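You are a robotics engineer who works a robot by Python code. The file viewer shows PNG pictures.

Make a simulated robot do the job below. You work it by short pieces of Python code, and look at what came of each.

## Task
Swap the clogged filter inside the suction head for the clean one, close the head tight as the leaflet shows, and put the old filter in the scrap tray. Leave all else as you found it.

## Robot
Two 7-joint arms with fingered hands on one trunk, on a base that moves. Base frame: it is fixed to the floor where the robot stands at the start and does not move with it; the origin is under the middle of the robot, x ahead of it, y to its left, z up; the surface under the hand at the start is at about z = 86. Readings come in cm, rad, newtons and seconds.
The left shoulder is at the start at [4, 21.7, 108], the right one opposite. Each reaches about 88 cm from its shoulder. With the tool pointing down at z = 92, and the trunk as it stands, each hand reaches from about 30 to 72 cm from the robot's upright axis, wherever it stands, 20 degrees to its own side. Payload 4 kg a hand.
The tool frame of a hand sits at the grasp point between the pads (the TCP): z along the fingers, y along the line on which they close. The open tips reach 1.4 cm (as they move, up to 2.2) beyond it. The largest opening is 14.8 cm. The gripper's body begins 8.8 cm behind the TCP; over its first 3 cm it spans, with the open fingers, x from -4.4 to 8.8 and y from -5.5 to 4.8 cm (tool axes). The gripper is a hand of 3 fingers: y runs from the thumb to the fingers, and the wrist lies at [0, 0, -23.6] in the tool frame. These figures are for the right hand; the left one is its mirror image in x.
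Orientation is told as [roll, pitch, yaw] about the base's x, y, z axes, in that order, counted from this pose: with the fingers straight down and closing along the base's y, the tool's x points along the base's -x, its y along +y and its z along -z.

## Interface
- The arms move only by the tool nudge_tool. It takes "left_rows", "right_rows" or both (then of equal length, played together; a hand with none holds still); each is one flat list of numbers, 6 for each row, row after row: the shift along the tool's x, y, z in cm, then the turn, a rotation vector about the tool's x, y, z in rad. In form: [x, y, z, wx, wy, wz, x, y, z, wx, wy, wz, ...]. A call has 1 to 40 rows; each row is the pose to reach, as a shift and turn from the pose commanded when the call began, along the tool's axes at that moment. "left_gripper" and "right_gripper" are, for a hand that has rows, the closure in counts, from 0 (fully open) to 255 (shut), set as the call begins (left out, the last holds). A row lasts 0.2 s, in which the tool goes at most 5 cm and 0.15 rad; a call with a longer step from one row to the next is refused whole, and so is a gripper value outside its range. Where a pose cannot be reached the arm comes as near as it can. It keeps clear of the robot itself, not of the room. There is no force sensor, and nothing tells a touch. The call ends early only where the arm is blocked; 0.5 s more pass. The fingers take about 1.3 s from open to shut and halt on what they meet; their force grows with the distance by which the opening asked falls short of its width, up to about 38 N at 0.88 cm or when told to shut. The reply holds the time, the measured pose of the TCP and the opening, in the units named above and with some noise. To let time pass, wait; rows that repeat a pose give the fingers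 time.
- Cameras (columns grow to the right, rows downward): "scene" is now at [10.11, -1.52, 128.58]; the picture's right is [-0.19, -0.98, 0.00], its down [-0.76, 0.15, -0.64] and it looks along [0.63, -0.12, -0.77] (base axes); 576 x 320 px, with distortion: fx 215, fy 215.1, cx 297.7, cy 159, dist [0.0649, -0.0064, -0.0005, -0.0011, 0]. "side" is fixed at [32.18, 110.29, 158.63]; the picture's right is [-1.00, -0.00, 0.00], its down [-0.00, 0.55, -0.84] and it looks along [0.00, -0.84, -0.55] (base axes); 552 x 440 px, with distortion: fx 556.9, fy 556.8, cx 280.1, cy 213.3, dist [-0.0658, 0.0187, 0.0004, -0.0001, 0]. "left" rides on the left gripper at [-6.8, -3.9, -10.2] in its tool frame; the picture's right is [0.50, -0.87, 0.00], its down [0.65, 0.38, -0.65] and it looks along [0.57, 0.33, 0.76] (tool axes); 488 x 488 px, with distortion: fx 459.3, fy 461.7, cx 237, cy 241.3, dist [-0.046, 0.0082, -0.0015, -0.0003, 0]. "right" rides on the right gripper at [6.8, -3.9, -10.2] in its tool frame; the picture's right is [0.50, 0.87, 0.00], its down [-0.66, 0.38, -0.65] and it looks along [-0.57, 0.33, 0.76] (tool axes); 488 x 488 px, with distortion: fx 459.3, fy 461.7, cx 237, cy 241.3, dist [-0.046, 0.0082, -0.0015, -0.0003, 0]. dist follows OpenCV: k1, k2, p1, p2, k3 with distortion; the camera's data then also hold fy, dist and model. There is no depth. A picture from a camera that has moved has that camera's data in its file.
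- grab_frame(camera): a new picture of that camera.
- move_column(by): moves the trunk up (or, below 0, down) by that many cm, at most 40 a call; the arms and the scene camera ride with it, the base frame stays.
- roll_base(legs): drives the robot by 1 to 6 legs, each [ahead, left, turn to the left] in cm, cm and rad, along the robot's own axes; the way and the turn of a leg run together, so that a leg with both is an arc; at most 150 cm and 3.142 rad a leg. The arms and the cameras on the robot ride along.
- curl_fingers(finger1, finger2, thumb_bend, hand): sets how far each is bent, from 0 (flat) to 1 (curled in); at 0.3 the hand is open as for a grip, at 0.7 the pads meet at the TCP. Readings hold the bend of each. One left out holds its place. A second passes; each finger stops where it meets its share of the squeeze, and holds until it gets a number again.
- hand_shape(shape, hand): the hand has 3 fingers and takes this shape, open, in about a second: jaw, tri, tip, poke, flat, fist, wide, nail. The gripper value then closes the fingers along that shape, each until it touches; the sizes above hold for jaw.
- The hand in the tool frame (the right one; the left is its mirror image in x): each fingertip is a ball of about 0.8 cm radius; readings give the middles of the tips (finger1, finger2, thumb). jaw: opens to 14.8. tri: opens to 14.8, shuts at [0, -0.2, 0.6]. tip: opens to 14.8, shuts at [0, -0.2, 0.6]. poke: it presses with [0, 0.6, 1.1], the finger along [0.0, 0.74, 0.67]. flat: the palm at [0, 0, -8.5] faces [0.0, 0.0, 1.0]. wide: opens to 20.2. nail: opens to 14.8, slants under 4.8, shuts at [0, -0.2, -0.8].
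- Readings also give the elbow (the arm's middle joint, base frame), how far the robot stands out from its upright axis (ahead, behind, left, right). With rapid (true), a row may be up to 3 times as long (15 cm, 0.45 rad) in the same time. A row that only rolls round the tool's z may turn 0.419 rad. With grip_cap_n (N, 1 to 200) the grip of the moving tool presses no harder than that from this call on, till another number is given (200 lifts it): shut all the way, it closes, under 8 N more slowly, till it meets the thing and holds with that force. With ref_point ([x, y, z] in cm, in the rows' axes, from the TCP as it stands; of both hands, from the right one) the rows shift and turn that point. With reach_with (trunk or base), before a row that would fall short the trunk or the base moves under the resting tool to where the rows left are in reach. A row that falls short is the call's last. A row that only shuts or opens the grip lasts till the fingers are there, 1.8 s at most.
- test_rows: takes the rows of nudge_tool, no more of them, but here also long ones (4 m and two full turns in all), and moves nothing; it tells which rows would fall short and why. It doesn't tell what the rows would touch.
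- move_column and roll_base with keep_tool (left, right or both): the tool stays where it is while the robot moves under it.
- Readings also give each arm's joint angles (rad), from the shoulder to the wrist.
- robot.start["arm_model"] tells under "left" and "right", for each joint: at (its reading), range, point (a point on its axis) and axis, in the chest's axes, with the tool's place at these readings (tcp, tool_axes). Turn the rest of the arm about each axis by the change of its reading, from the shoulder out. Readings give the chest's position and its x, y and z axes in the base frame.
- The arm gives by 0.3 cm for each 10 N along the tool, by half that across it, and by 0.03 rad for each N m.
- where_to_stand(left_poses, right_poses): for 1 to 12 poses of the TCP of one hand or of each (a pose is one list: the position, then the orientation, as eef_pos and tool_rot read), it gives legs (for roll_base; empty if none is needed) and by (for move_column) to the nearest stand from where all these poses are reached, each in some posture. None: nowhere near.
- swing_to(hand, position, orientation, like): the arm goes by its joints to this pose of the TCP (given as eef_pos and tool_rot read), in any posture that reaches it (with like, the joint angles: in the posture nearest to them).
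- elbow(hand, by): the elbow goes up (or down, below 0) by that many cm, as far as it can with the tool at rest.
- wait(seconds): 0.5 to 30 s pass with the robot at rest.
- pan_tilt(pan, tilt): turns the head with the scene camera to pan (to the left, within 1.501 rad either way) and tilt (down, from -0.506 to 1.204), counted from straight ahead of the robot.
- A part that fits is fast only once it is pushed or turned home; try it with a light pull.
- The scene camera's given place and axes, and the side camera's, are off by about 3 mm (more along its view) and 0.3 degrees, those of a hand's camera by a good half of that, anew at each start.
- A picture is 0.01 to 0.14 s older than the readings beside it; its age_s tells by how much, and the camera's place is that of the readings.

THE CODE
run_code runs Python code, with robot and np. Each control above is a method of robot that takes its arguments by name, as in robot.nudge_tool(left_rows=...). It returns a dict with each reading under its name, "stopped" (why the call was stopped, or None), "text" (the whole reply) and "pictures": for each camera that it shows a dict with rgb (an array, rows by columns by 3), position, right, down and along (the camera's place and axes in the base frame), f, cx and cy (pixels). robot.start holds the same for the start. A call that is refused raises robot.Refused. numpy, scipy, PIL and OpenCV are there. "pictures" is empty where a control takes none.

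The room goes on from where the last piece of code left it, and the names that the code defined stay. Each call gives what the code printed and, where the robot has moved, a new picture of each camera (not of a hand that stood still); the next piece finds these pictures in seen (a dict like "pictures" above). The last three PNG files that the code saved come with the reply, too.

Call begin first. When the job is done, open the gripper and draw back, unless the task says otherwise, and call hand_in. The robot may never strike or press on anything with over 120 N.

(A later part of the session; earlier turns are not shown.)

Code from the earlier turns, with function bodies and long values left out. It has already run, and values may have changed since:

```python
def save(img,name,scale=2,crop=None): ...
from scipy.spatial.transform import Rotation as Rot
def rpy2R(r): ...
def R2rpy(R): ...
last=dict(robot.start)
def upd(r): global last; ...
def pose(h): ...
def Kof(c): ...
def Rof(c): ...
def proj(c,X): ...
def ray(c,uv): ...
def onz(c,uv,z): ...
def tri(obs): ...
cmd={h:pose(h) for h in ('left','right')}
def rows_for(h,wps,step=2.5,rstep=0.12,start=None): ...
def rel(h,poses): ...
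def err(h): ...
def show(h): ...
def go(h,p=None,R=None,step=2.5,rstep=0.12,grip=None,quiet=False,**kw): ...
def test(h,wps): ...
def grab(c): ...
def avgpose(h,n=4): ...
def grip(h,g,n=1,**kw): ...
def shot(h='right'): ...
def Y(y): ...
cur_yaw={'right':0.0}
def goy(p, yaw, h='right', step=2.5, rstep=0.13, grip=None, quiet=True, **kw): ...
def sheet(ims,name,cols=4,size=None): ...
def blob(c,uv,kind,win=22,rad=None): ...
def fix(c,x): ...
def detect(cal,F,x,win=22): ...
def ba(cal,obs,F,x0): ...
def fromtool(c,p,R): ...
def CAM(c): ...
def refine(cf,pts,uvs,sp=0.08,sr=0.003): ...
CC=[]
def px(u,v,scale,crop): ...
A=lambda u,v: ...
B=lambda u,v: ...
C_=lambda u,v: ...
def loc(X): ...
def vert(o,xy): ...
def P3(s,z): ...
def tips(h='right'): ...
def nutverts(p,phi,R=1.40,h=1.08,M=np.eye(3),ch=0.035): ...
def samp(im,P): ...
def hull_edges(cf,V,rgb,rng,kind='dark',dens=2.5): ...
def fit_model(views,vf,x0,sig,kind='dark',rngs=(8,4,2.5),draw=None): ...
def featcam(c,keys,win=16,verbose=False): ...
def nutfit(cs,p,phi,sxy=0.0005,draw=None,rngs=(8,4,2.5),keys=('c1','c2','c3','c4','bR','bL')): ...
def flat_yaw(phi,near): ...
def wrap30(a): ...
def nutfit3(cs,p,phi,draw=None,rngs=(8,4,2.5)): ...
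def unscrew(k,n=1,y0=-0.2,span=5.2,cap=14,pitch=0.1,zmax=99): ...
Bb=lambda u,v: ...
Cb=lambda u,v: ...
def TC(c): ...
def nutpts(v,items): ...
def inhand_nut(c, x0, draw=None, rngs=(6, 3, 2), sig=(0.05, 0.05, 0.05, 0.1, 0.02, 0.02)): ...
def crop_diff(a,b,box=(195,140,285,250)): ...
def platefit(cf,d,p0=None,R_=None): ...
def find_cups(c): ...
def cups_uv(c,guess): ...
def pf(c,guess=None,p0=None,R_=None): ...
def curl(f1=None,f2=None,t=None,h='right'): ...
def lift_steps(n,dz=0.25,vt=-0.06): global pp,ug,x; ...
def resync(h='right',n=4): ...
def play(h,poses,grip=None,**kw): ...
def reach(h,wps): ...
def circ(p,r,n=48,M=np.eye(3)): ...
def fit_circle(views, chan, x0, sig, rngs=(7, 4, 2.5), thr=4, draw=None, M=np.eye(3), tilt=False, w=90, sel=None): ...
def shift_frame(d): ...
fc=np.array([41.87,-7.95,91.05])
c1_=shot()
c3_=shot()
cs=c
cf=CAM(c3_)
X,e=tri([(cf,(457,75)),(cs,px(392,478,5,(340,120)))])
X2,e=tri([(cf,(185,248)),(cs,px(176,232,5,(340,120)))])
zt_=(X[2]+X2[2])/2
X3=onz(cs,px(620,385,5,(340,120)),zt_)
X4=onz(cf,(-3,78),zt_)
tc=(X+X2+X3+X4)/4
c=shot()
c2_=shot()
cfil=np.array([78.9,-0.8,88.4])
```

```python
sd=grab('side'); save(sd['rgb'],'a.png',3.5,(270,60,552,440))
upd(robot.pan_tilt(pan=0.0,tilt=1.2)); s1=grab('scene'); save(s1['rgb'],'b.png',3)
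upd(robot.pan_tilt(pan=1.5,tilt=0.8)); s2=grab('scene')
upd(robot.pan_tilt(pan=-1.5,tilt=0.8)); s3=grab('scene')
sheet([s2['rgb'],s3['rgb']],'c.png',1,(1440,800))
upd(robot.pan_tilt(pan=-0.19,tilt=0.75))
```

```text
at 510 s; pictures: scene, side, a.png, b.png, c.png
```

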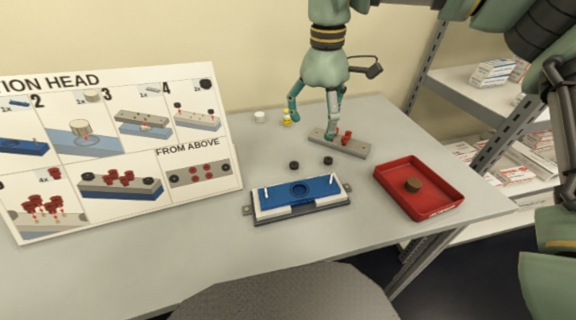

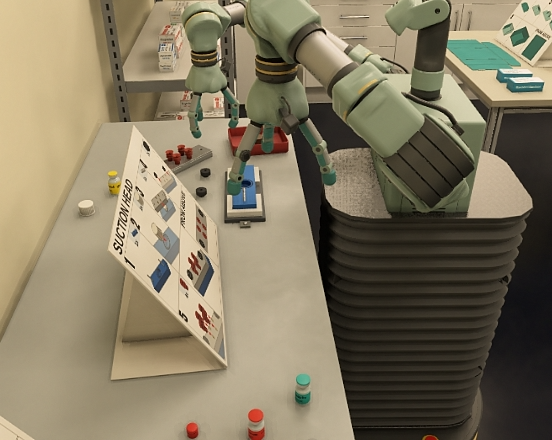

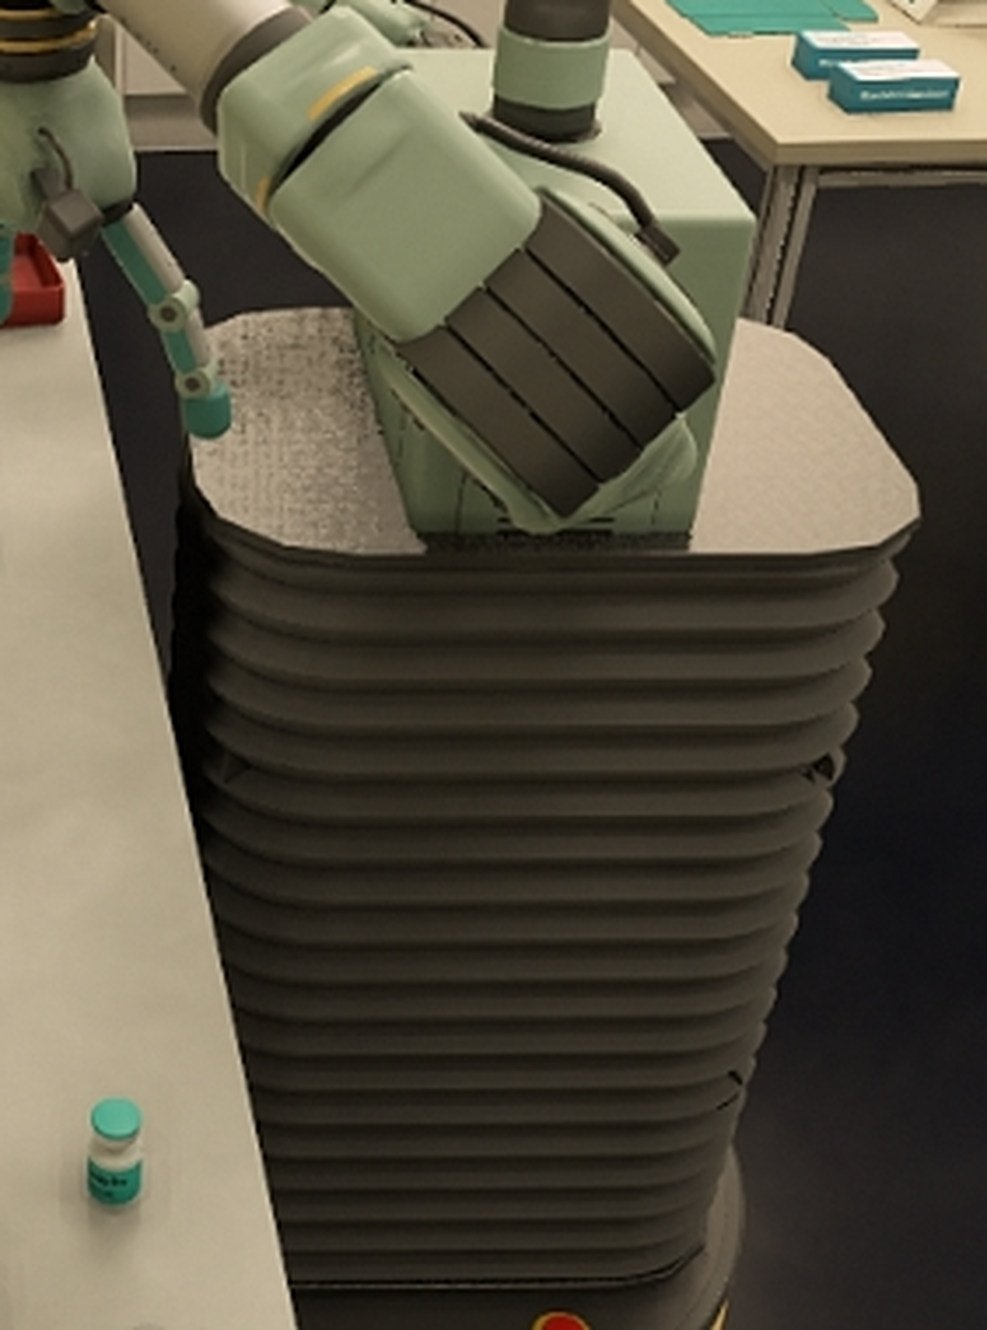

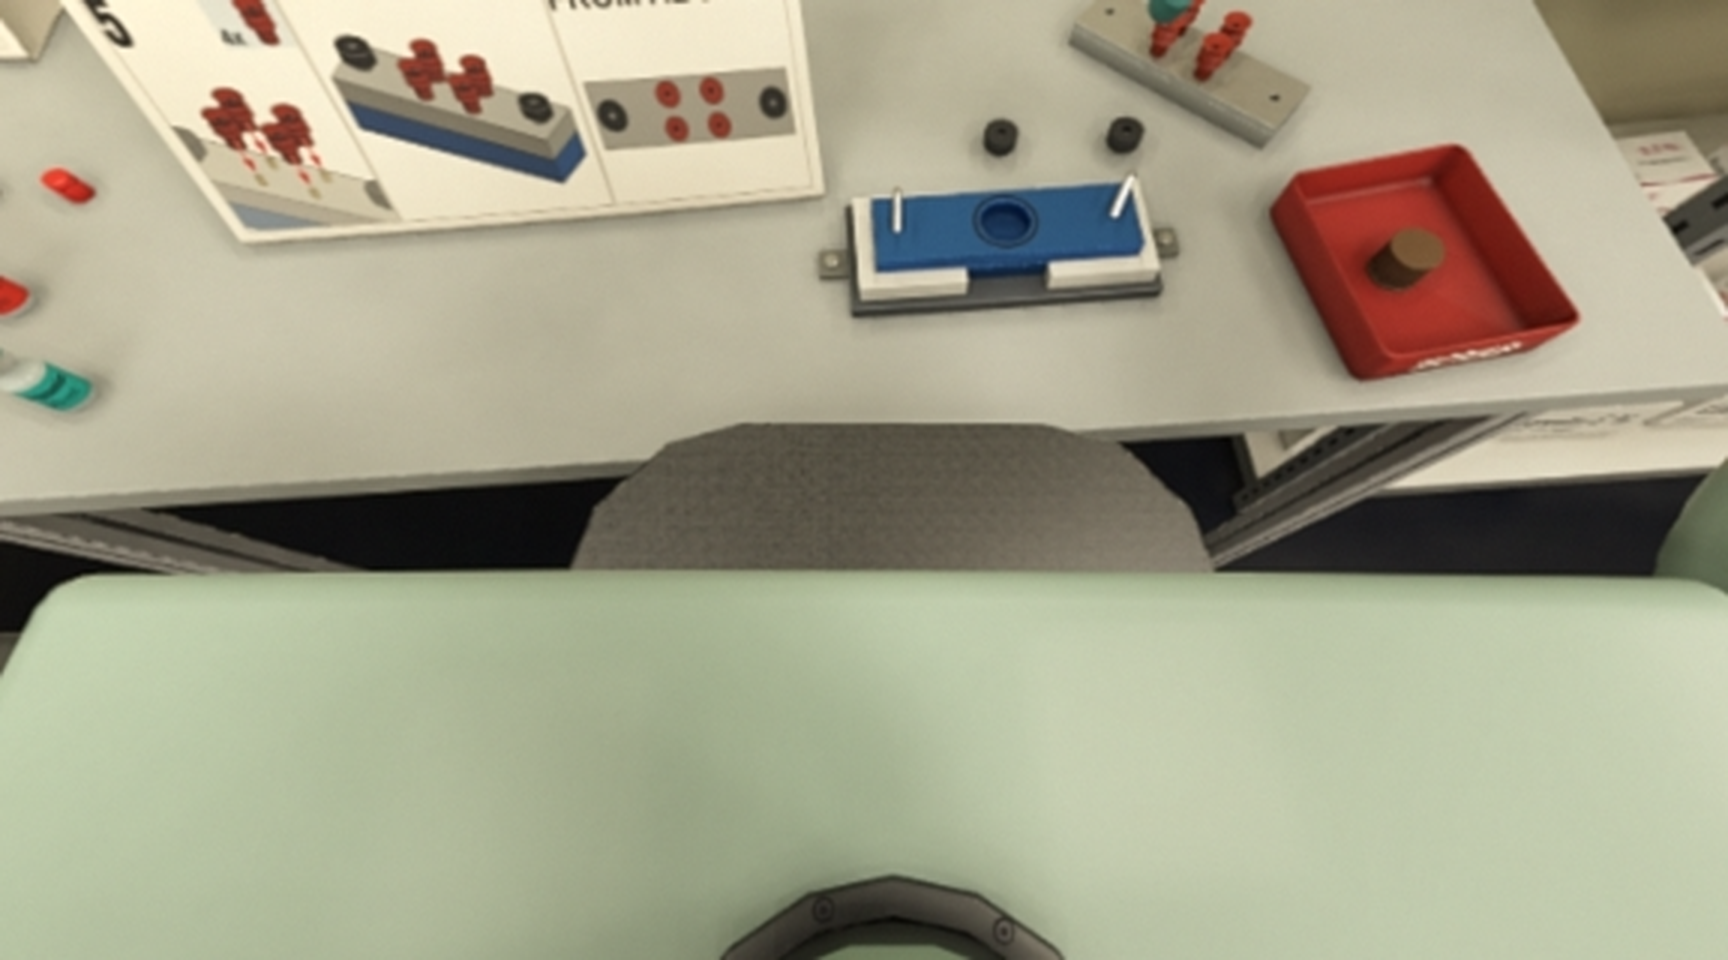

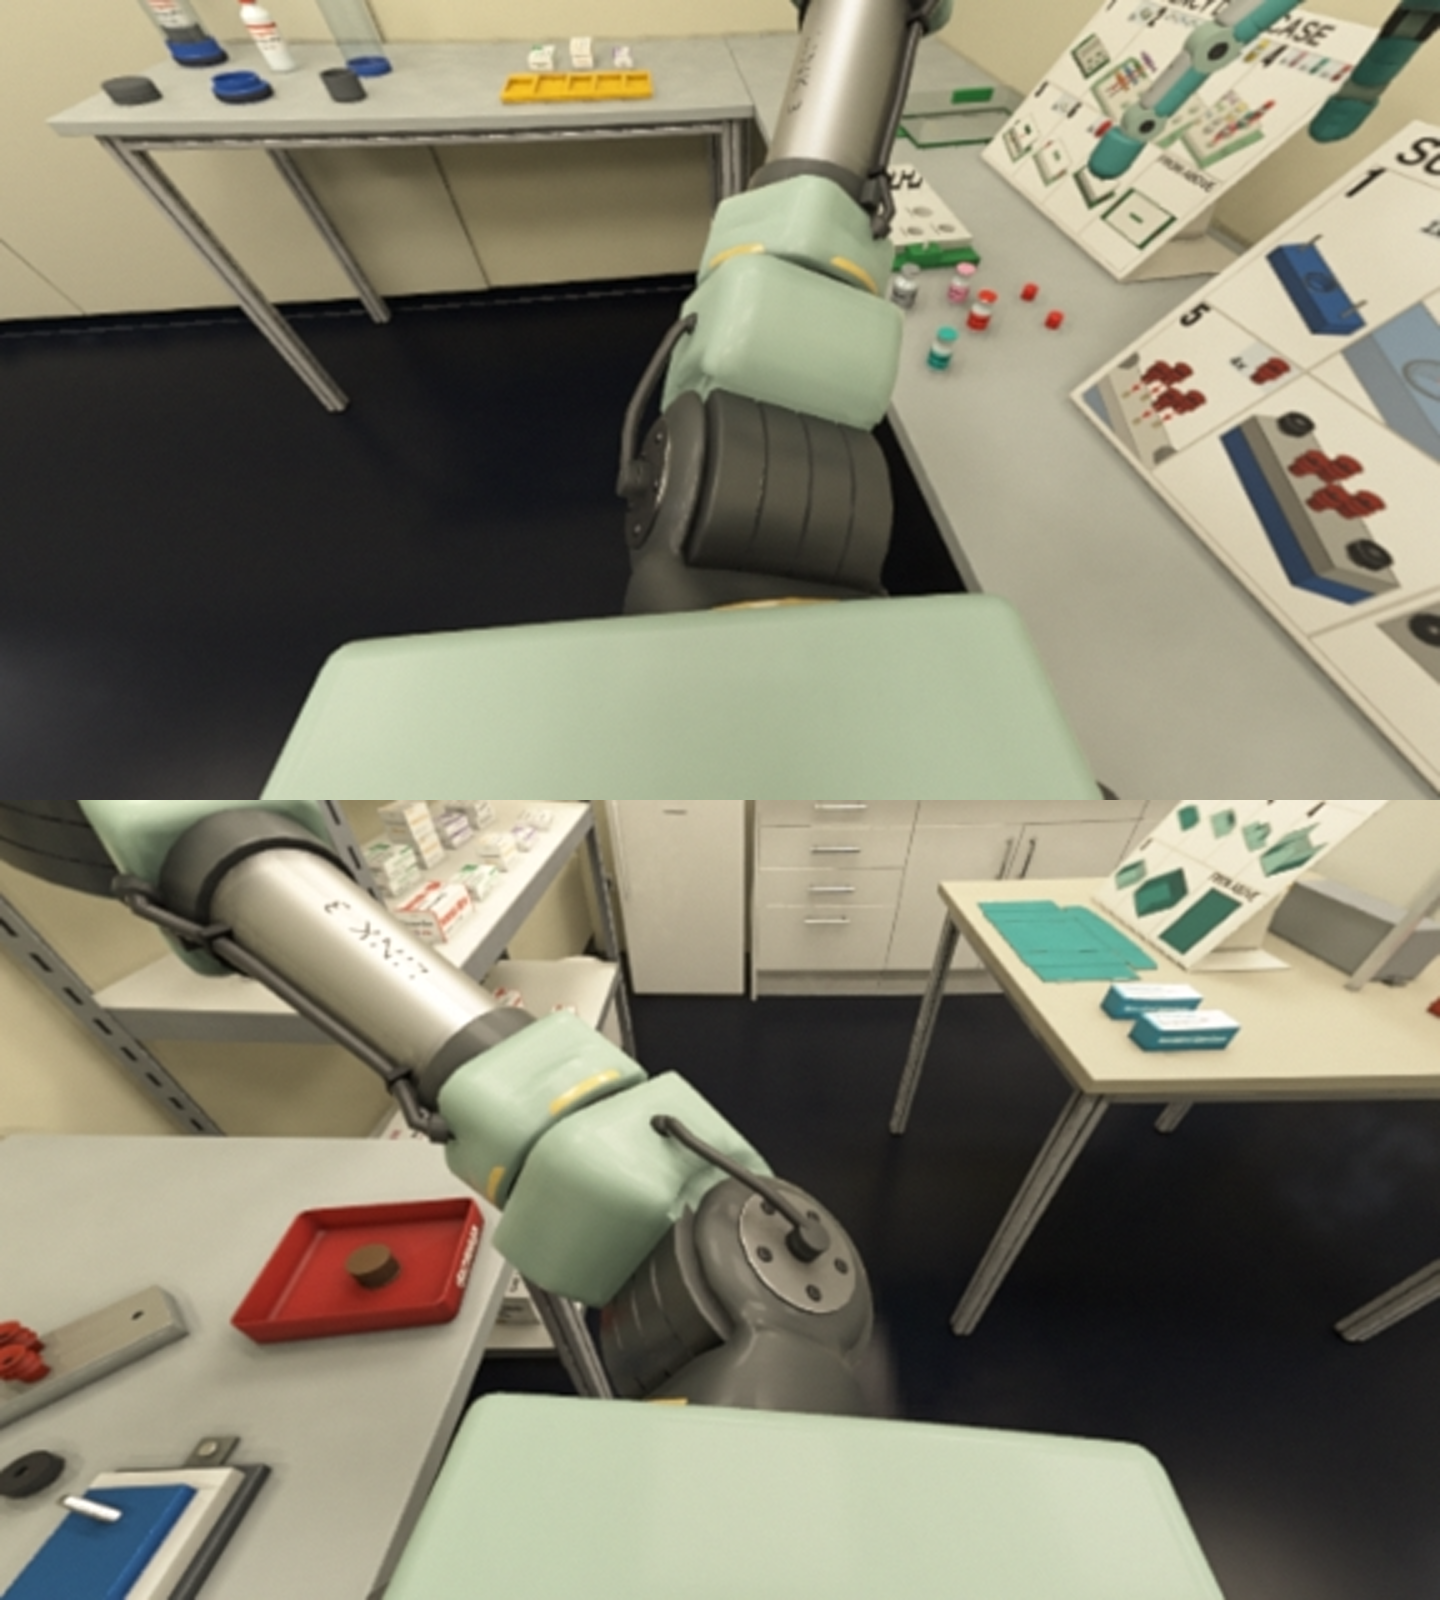

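```python
SA=lambda u,v:(sd,px(u,v,3.5,(270,60))); SB=lambda u,v:(s1,px(u,v,3,(0,0)))
for z in (90,93,96):
    print(z,[np.round(onz(*SA(*p),z)[:2],1) for p in [(192,478),(222,520),(285,546),(365,552),(800,552),(880,545),(920,516),(917,484),(835,362),(785,330),(250,312)]])
    print('   ',[np.round(onz(*SB(*p),z)[:2],1) for p in [(593,510),(665,445),(745,424),(1040,424),(1122,445),(1190,508)]])
print('table edge',[np.round(onz(*SB(*p),86)[:2],1) for p in [(0,500),(620,462),(1150,425),(1700,385)]])
print('table edge side',[np.round(onz(*SA(*p),86)[:2],1) for p in [(85,330),(165,680),(297,1325)]])
print('other table',onz(*SA(778,145),86),onz(*SA(778,145),75),tri([SA(778,145),(s3,(1088/2.5,282/2.5))]))
print('left table',onz(s2,(50/2.5,120/2.5),86),onz(s2,(750/2.5,108/2.5),86))
print('wall',[np.round(onz(CC[1],p,86),1) for p in [(20,484),(150,478),(420,455)]],[np.round(onz(CC[0],p,86),1) for p in [(20,408),(150,436),(400,472)]])
print('filter',tri([(CC[0],(184,435)),(CC[1],(420,448)),(CC[17],(26,431)),(sd,(86,204))]))
print('vial',tri([(CC[0],(110,423)),(CC[1],(331,464)),(sd,(112.5,173.5))]))
```

```text
90 [array([22.1, -1.8]), array([20.5,  3.4]), array([16.7,  6.5]), array([11.6,  7.2]), array([-16.4,   7.1]), array([-22. ,   6.2]), array([-26. ,   2.7]), array([-27.3,  -1.3]), array([-27.6, -18.8]), array([-25.5, -24.1]), array([ 16. , -26.7])]
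    [array([20. , 17.7]), array([24.2, 14.1]), array([25.6,  9.3]), array([25.7, -9. ]), array([ 24.2, -13.9]), array([ 20.2, -17.3])]
93 [array([22.5,  3.1]), array([21. ,  8.1]), array([17.3, 11. ]), array([12.5, 11.7]), array([-14.3,  11.6]), array([-19.6,  10.8]), array([-23.4,   7.4]), array([-24.7,   3.6]), array([-25. , -13.2]), array([-23. , -18.2]), array([ 16.7, -20.7])]
    [array([19. , 16.2]), array([22.9, 12.9]), array([24.2,  8.6]), array([24.2, -8.2]), array([ 22.9, -12.7]), array([ 19.2, -15.9])]
96 [array([23.,  8.]), array([21.5, 12.8]), array([18. , 15.6]), array([13.4, 16.2]), array([-12.2,  16.1]), array([-17.3,  15.3]), array([-20.9,  12.1]), array([-22.1,   8.4]), array([-22.4,  -7.6]), array([-20.4, -12.3]), array([ 17.4, -14.7])]
    [array([18.1, 14.8]), array([21.5, 11.8]), array([22.7,  7.8]), array([22.8, -7.5]), array([ 21.6, -11.6]), array([ 18.2, -14.4])]
table edge [array([22.1, 54.3]), array([24.7, 18.4]), array([ 27.5, -17.5]), array([ 30.2, -53.1])]
table edge side [array([ 28.7, -31.3]), array([24.6, 15.3]), array([21.3, 60.3])]
other table [-41.267 -72.385  86.   ] [ -52.391 -100.052   75.   ] (array([-45.37 , -83.676,  81.101]), array([0.599, 0.599]))
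left table [-120.503  132.956   86.   ] [ 13.721 139.808  86.   ]
wall [array([ 91.5, -46.5,  86. ]), array([ 90.4, -29.8,  86. ]), array([86.8,  1.3, 86. ])] [array([ 87.4, -17. ,  86. ]), array([86. , -2.2, 86. ]), array([79.4, 31. , 86. ])]
filter (array([78.899, -0.805, 88.518]), array([0.132, 0.214, 0.209, 0.197]))
vial (array([ 74.295, -10.078,  91.609]), array([0.035, 0.133, 0.128]))
at 510 s; pictures: none, as the robot has not moved
```

```python
goy([52,-16,105],0.4,step=2,grip=150)
def base(legs,**kw):
    r=upd(robot.roll_base(legs=legs,**kw))
    print({k:r[k] for k in r if k in('robot x, y, heading','stands out','right_eef_pos','right_tool_rot','right_elbow','right_joint angles','left_eef_pos','left_elbow','time_s','chest position')}); 
    print([k for k in r if k not in robot.start]); return r
r=base([[-5,-13,0]],keep_tool='right')
r=base([[0,0,0.785]],keep_tool='right')
```

```text
{'time_s': 514.7, 'left_eef_pos': [27.93, 21.15, 117.08], 'left_elbow': [9.18, 37.81, 127.66], 'right_eef_pos': [51.81, -15.77, 105.08], 'right_tool_rot': [0.003, 0.004, 0.402], 'right_joint angles': [2.073, 0.098, -1.852, 1.004, -1.712, 2.039, 1.346], 'right_elbow': [31.35, -35.34, 124.99], 'robot x, y, heading': [-5.13, -12.87, -0.002], 'stands out': [62.6, 27.6, 58.6, 29.9], 'chest position': [-4.67, -12.64, 107.94]}
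[]
{'time_s': 521.5, 'left_eef_pos': [-5.48, 34.29, 117.11], 'left_elbow': [-30.42, 33.49, 127.4], 'right_eef_pos': [51.87, -16.17, 105.17], 'right_tool_rot': [0.007, -0.001, 0.397], 'right_joint angles': [2.539, 1.199, -2.115, 1.824, -2.028, 2.339, 1.677], 'right_elbow': [43.49, -41.57, 120.03], 'robot x, y, heading': [-4.96, -12.88, 0.782], 'stands out': [45.5, 27.6, 58.4, 62.2], 'chest position': [-4.79, -12.79, 107.95]}
[]
at 521 s; pictures: scene, right, left, side
```

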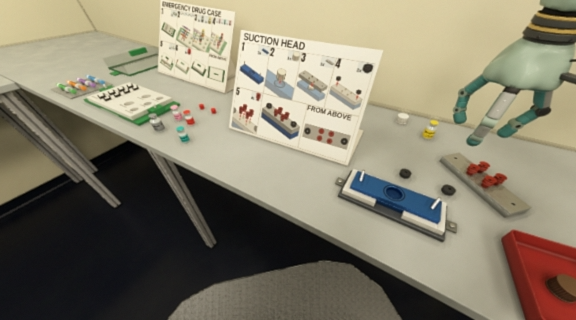

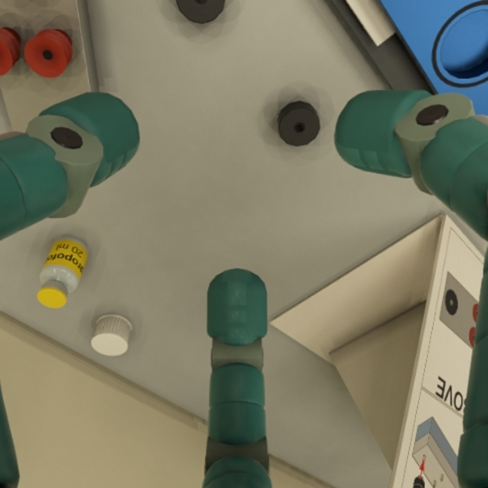

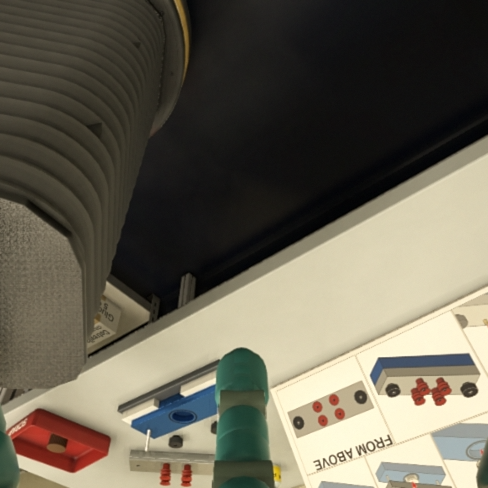

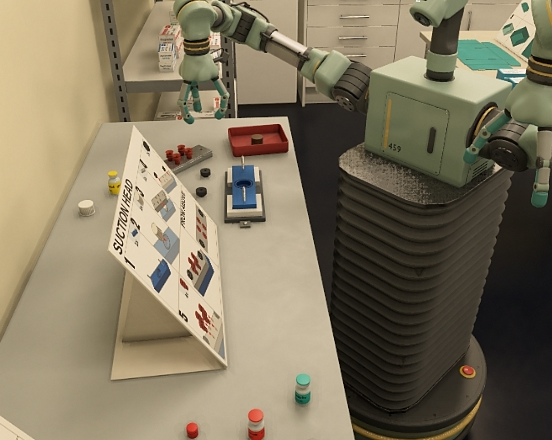

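```python
r=base([[0,0,0.6]],keep_tool='right')
r=base([[0,-6.5,0]],keep_tool='right')
upd(robot.pan_tilt(pan=-1.3,tilt=0.6))
resync()
cur_yaw['right']=R2rpy(cmd['right'][1])[2]
cfil=np.array([78.9,-0.8,88.5])
print(reach('right',[(np.array([68,-7,102]),Y(0.4)),(P3(cfil,96),Y(0.4)),(P3(cfil,87.9),Y(0.4))]))
```

```text
{'time_s': 523.4, 'left_eef_pos': [-12.85, 33.71, 116.94], 'left_elbow': [-37.5, 29.08, 127.41], 'right_eef_pos': [51.87, -16.16, 105.2], 'right_tool_rot': [0.005, -0.007, 0.4], 'right_joint angles': [2.929, 1.407, -2.354, 1.913, -2.381, 2.74, 1.442], 'right_elbow': [45.77, -40.31, 115.33], 'robot x, y, heading': [-4.97, -12.7, 0.942], 'stands out': [40.3, 27.6, 58.3, 64.3], 'chest position': [-4.82, -12.8, 107.95]}
['cut short']
{'time_s': 525.2, 'left_eef_pos': [-7.61, 29.77, 117.13], 'left_elbow': [-32.4, 24.95, 127.65], 'right_eef_pos': [51.81, -16.37, 105.11], 'right_tool_rot': [0.004, -0.005, 0.399], 'right_joint angles': [2.681, 1.339, -2.086, 2.061, -2.115, 2.553, 1.838], 'right_elbow': [51.77, -42.01, 117.03], 'robot x, y, heading': [-0.18, -16.98, 0.945], 'stands out': [40.3, 27.6, 58.2, 64.0], 'chest position': [0.44, -16.62, 107.82]}
[]
resync [ 51.93 -16.24 105.1 ] [ 0.006 -0.005  0.398] [0. 0. 0.]
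right hand would fall short: row 2 (row 2: the arm is stretched; short by 0.3 cm and 0.0 rad; another posture of the arm reaches the last pose; with reach_with the robot looks for a place from which the rows are in reach)
right fingertips at the last pose, as now bent (base frame): [[74.9, -0.3, 87.5], [81.0, 2.3, 87.5], [80.2, -4.3, 87.5]]
False
at 529 s; pictures: scene, left, side
```

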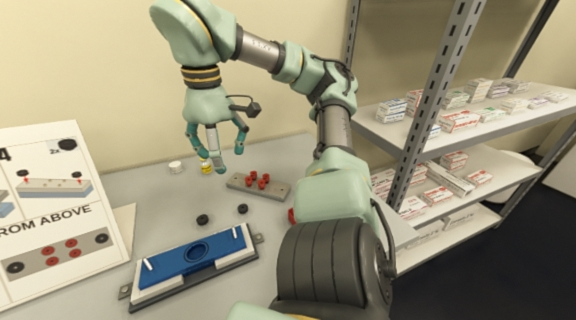

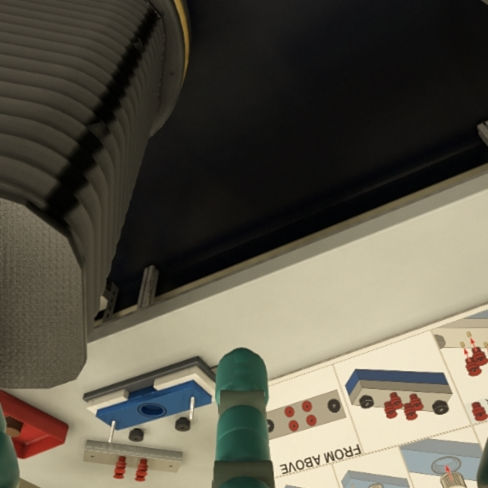

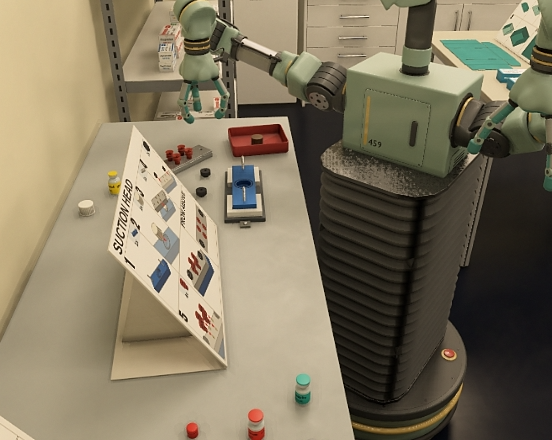

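```python
goy([66,-10,103],0.4,step=1.5,quiet=False); print(last['right_elbow'],last['right_joint angles'])
def world_leg(dx,dy):
    h=last['robot x, y, heading'][2]; return [float(dx*np.cos(h)+dy*np.sin(h)),float(-dx*np.sin(h)+dy*np.cos(h)),0.0]
r=base([world_leg(-2.2,10)],keep_tool='right')
```

```text
right pos [ 65.72  -9.84 103.21] rot [-0.001 -0.002  0.4  ] gap 6.12 err [-0.28  0.16  0.21] [-0.    -0.002 -0.   ] t 532.4
[53.89, -34.49, 119.63] [2.377, 1.14, -2.11, 1.485, -2.1, 2.269, 1.581]
{'time_s': 535.2, 'left_eef_pos': [-9.73, 39.76, 117.09], 'left_elbow': [-34.22, 34.49, 127.79], 'right_eef_pos': [65.94, -10.03, 103.13], 'right_tool_rot': [0.001, -0.001, 0.4], 'right_joint angles': [2.66, 1.325, -2.309, 1.496, -2.33, 2.47, 1.264], 'right_elbow': [50.26, -31.07, 116.89], 'robot x, y, heading': [-1.84, -6.61, 0.935], 'stands out': [44.7, 27.6, 58.3, 64.1], 'chest position': [-1.49, -6.67, 107.81]}
[]
at 535 s; pictures: scene, right, left, side
```

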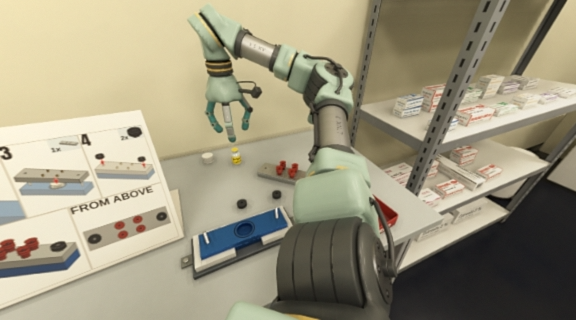

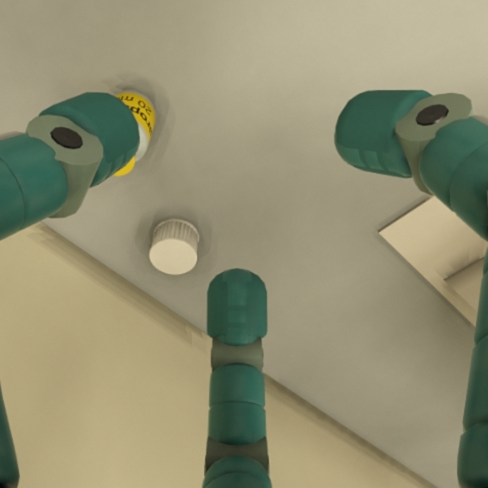

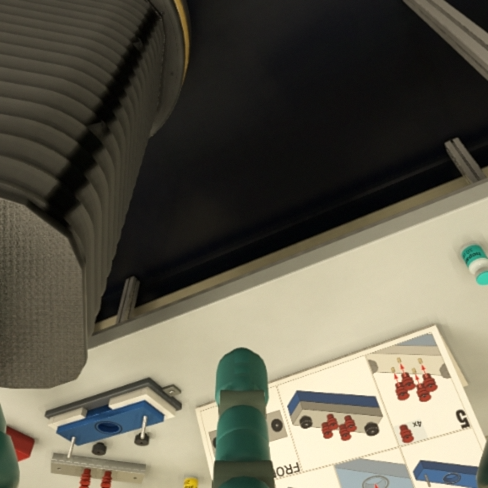

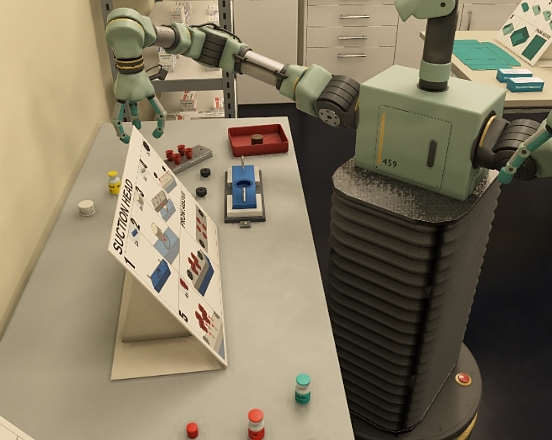

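```python
resync(n=2); cur_yaw['right']=R2rpy(cmd['right'][1])[2]
c=shot(); cf=CAM(c)
print([np.round(onz(cf,p,86),2) for p in [(50,226),(200,325),(280,378),(420,475)]])
white=lambda im:im.mean(2)
print(fit_circle([cf],white,[*cfil,1.72],[.5,.5,.003,.003],rngs=(9,5,3),draw='a.png'))
save(c['rgb'],'b.png',5,(100,180,300,400))
ok=reach('right',[(np.array([75,-3,97]),Y(0.4)),(P3(cfil,92),Y(0.4)),(P3(cfil,87.9),Y(0.4))]); print(ok)
if ok:
    goy([75,-3,97],0.4,step=1.5,quiet=False); print(last['right_elbow'],last['right_joint angles'])
```

```text
resync [ 66.075 -10.055 102.945] [ 0.001 -0.001  0.399] [0.005 0.005 0.005]
[array([86.25, -7.18, 86.  ]), array([84.8 ,  8.92, 86.  ]), array([83.82, 20.98, 86.  ]), array([81.91, 55.42, 86.  ])]
(array([79.106, -0.738, 88.5  ,  1.748]), 72, 0.21813784014717766)
True
right pos [74.79 -2.94 97.02] rot [-0.001 -0.001  0.4  ] gap 6.12 err [-0.21  0.06  0.02] [-0.001 -0.001 -0.   ] t 538.6
[53.4, -20.94, 116.91] [2.124, 1.089, -2.073, 1.0, -2.08, 2.098, 1.255]
at 539 s; pictures: scene, right, side, a.png, b.png
```

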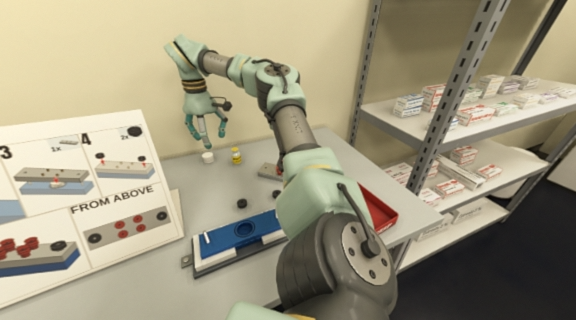

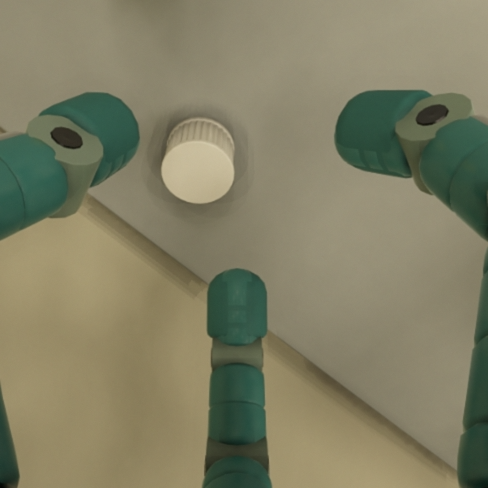

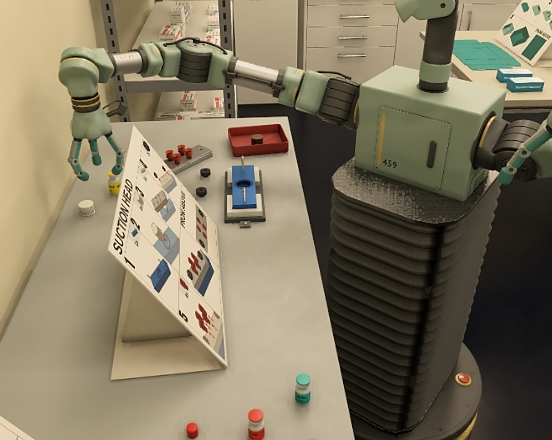

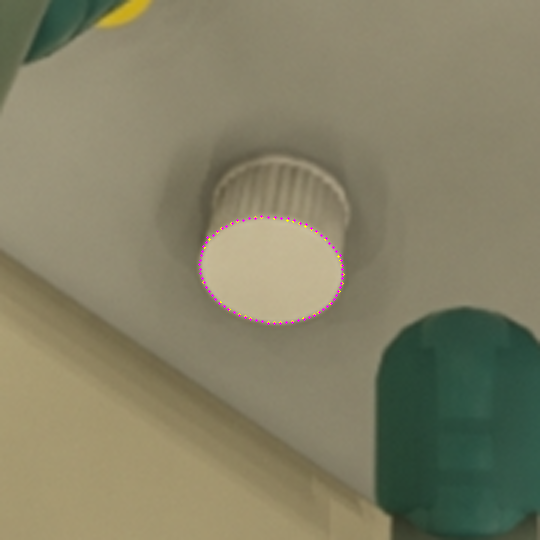

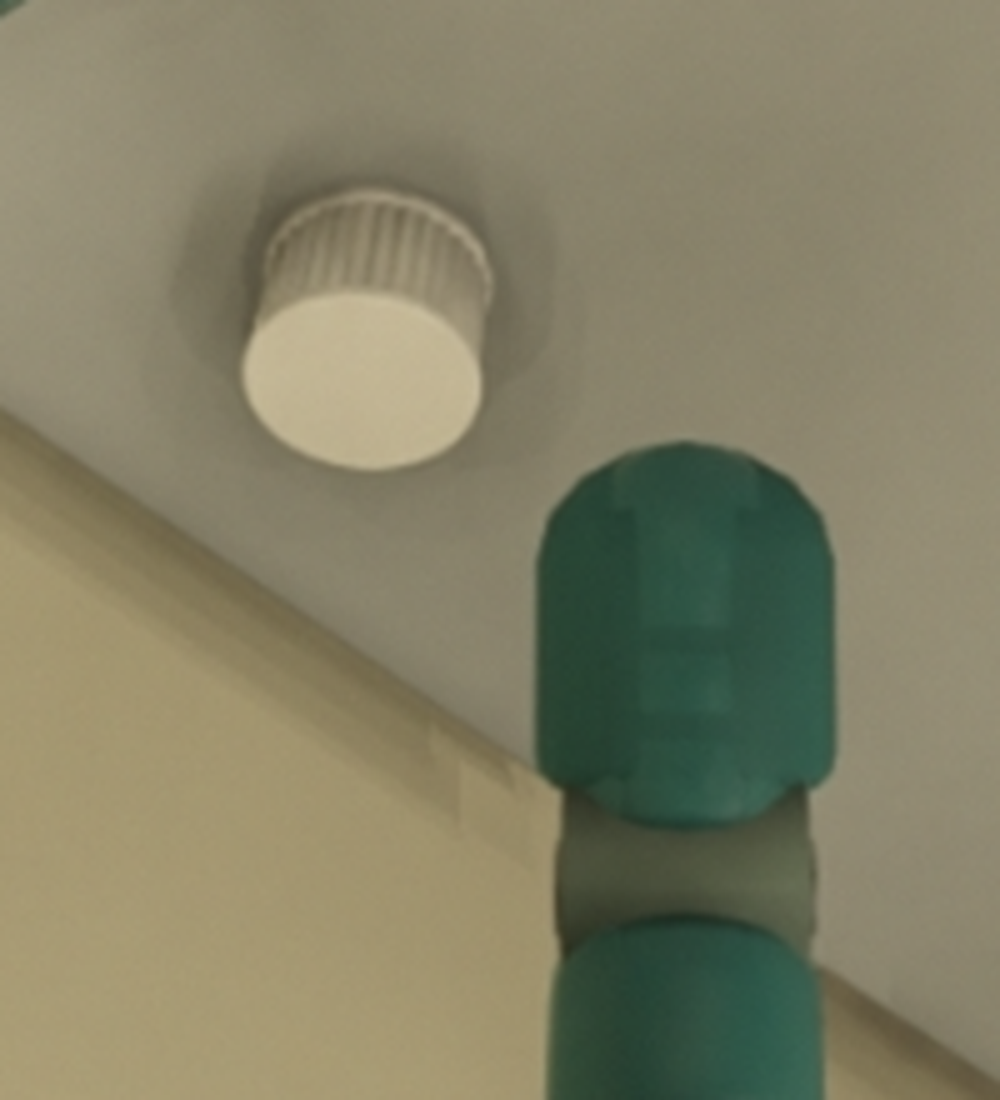

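```python
sd=grab('side'); save(sd['rgb'],'a.png',6,(30,30,170,230))
def ony(c,uv,y):
    o,d=ray(c,uv); return o+d*(y-o[1])/d[1]
print(proj(sd,[[74.8,-2.9,120.6],[74.8,-2.9,97]]))
for y in (-7,-3,1): print(y,ony(sd,(59,72),y),ony(sd,(71,125),y),ony(sd,(68,158),y))
c2_=shot()
xf,n_,e_=fit_circle([CAM(c),CAM(c2_)],white,[79.1,-0.74,88.5,1.73],[.5,.5,.3,.3],rngs=(9,5,3),draw='b.png'); print(xf,n_,e_)
cf=CAM(c2_); print([np.round(onz(cf,p,86),2) for p in [(95,198),(200,280),(280,342),(440,460)]])
```

```text
[[ 79.281  69.166]
 [ 98.51  167.8  ]]
-7 [ 80.972  -7.    118.635] [ 80.812  -7.    106.005] [83.275 -7.    97.448]
-3 [ 79.308  -3.    119.999] [ 79.154  -3.    107.799] [81.532 -3.    99.534]
1 [ 77.644   1.    121.363] [ 77.495   1.    109.594] [ 79.79    1.    101.621]
[79.144 -0.683 88.434  1.757] 144 0.2427111566422825
[array([85.98, -1.85, 86.  ]), array([85.51,  6.84, 86.  ]), array([85.03, 15.68, 86.  ]), array([82.95, 44.07, 86.  ])]
at 539 s; pictures: a.png, b.png
```

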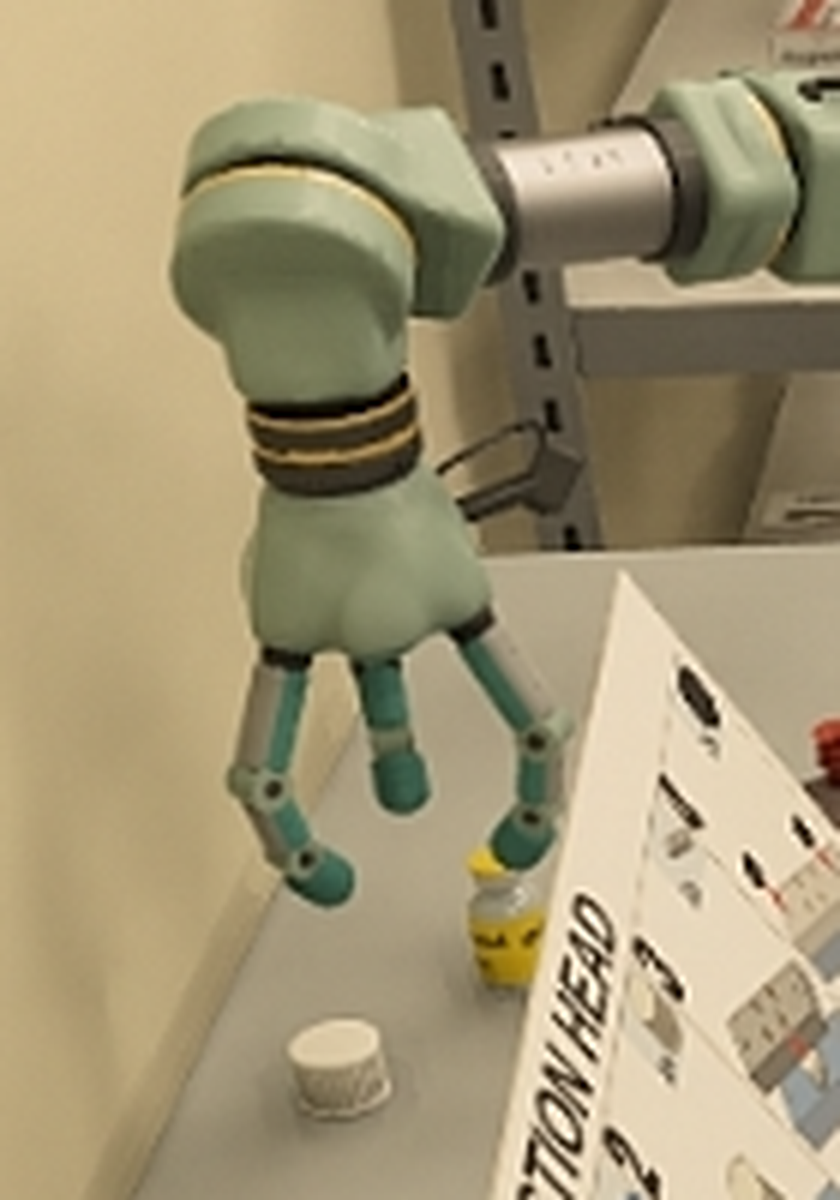

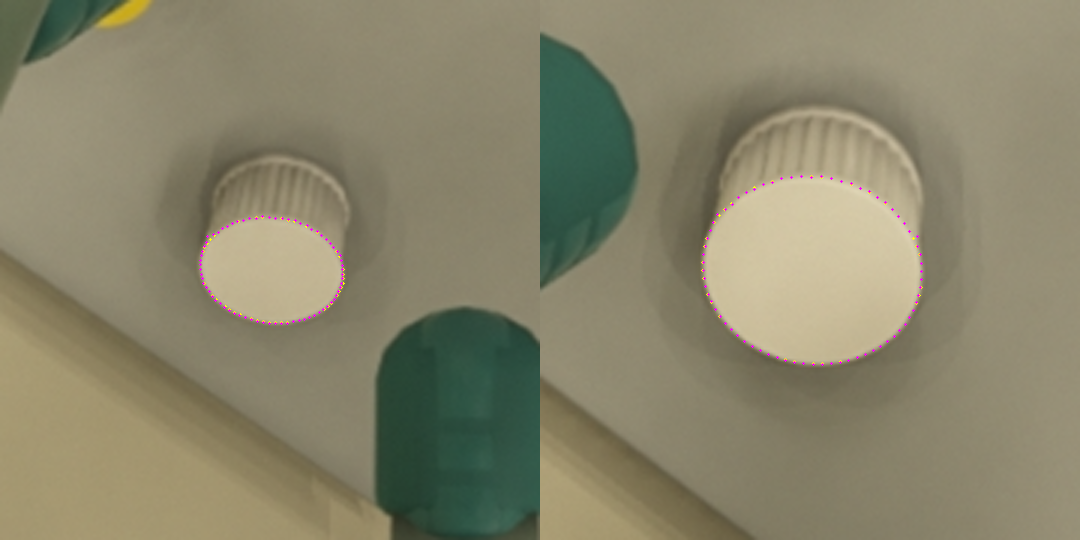

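```python
cfil=xf[:3].copy()
grip('right',168,2)
goy(P3(cfil,94)+[-1,0,0],0.4,step=1.0); goy(P3(cfil,91),0.4,step=0.7,quiet=False); c3_=shot()
x,n_,e_=fit_circle([CAM(c2_),CAM(c3_)],white,[*cfil,1.75],[.5,.5,.3,.3]); print(x,n_,e_)
x,n_,e_=fit_circle([CAM(c3_)],white,[*cfil[:2],88.47,1.745],[.5,.5,.002,.01]); print(x,n_,e_)
cfil=x[:3].copy()
goy(P3(cfil,88.4),0.4,step=0.5,quiet=False); c4_=shot()
x,n_,e_=fit_circle([CAM(c4_)],white,[*cfil,1.745],[.5,.5,.002,.01]); print(x,n_,e_,last['right_joint angles'],last['right_elbow'])
ims=[c4_]
if np.linalg.norm(x[:2]-cfil[:2])<0.25:
    goy(P3(x,88.4),0.4,step=0.2)
    for g in (190,202):
        grip('right',g,3); ims.append(shot()); print(g,last['right_finger_gap'],tips().ravel(),err('right')[0])
sheet([c['rgb'][60:340,100:380] for c in ims],'a.png',3,(640,640))
```

```text
right pos [78.86 -0.64 91.18] rot [-0.003  0.     0.401] gap 5.04 err [-0.284  0.043  0.18 ] [-0.003 -0.001  0.001] t 543.4
[79.454 -0.455 87.697  1.843] 144 0.622000951165582
[79.17  -0.838 88.47   1.736] 72 0.21366879083735257
right pos [78.93 -0.7  88.58] rot [-0.001  0.     0.399] gap 5.04 err [-0.24   0.138  0.18 ] [-0.001 -0.    -0.001] t 545.1
[79.144 -0.833 88.47   1.742] 66 0.22551263123144882 [1.808, 0.967, -1.965, 0.677, -1.936, 1.88, 1.194] [54.56, -14.84, 112.19]
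190 3.65 [ 2.49  1.39  0.61 -2.34  1.39  0.57 -0.04 -2.65  0.61] [-0.214  0.123  0.2  ]
202 3.3 [ 1.95  1.05  0.48 -2.04  1.14  0.55  0.05 -2.19  0.45] [-0.214  0.123  0.2  ]
at 548 s; pictures: scene, right, side, a.png
```

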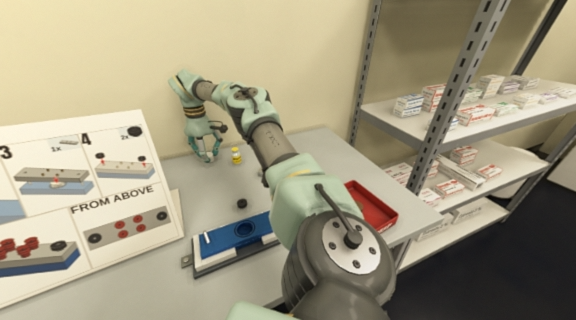

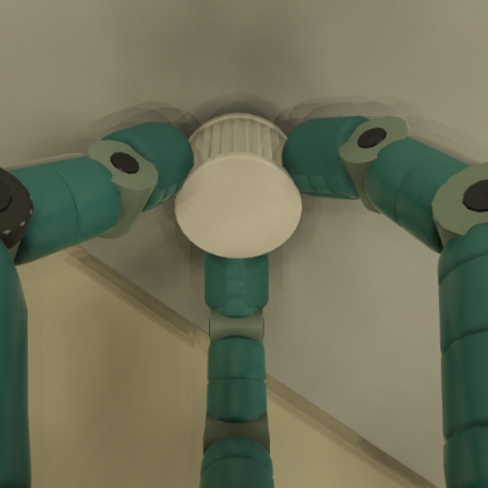

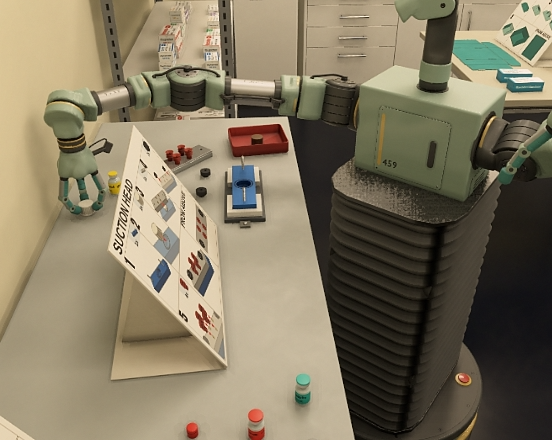

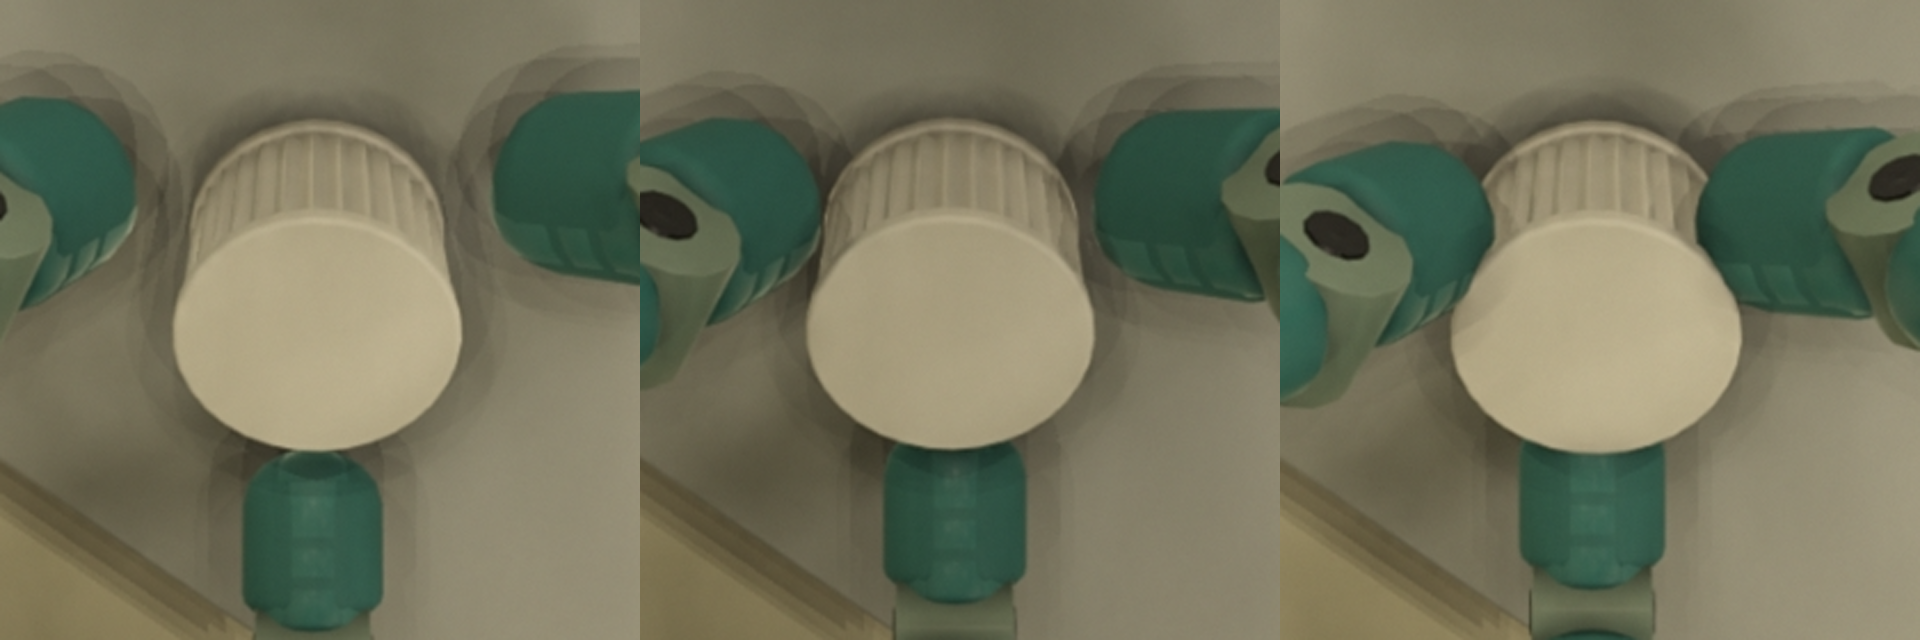

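```python
def fil_inhand(c,draw=None):
    x,n_,e_=fit_circle([CAM(c)],white,[*(c['cp']+[0,0,0.07]),1.742],[.5,.5,.3,.001],draw=draw); return x[:3]-c['cp'],n_,round(e_,2)
p=cmd['right'][0].copy(); ims=[ims[-1]]; print(fil_inhand(ims[0]))
good=True
for dz in (0.4,1.2):
    goy(p+[-0.2*dz,0,dz],0.4,step=0.25); c=shot(); ims.append(c); d=fil_inhand(c); print(d,tips().ravel())
    if d[0][2]<-0.2: good=False; break
if good:
    goy([76,-2,96],0.4,step=0.8); goy([66,-10,103],0.4,step=1.2,quiet=False); c=shot(); ims.append(c); print(fil_inhand(c))
sheet([c['rgb'][60:340,100:380] for c in ims],'a.png',4,(480,480))
```

```text
(array([-0.034, -0.028,  0.151]), 47, 0.22)
(array([-0.028, -0.003,  0.117]), 47, 0.23) [ 1.98  1.2   0.51 -2.04  1.14  0.55 -0.02 -2.32  0.49]
(array([-0.041,  0.011,  0.134]), 45, 0.21) [ 1.98  1.2   0.51 -2.05  1.25  0.47 -0.08 -2.2   0.47]
right pos [ 65.74  -9.84 103.09] rot [-0.001  0.     0.399] gap 3.35 err [-0.26  0.16  0.09] [-0.001 -0.    -0.001] t 557.6
(array([-0.024,  0.098,  0.102]), 47, 0.21)
at 558 s; pictures: scene, right, side, a.png
```

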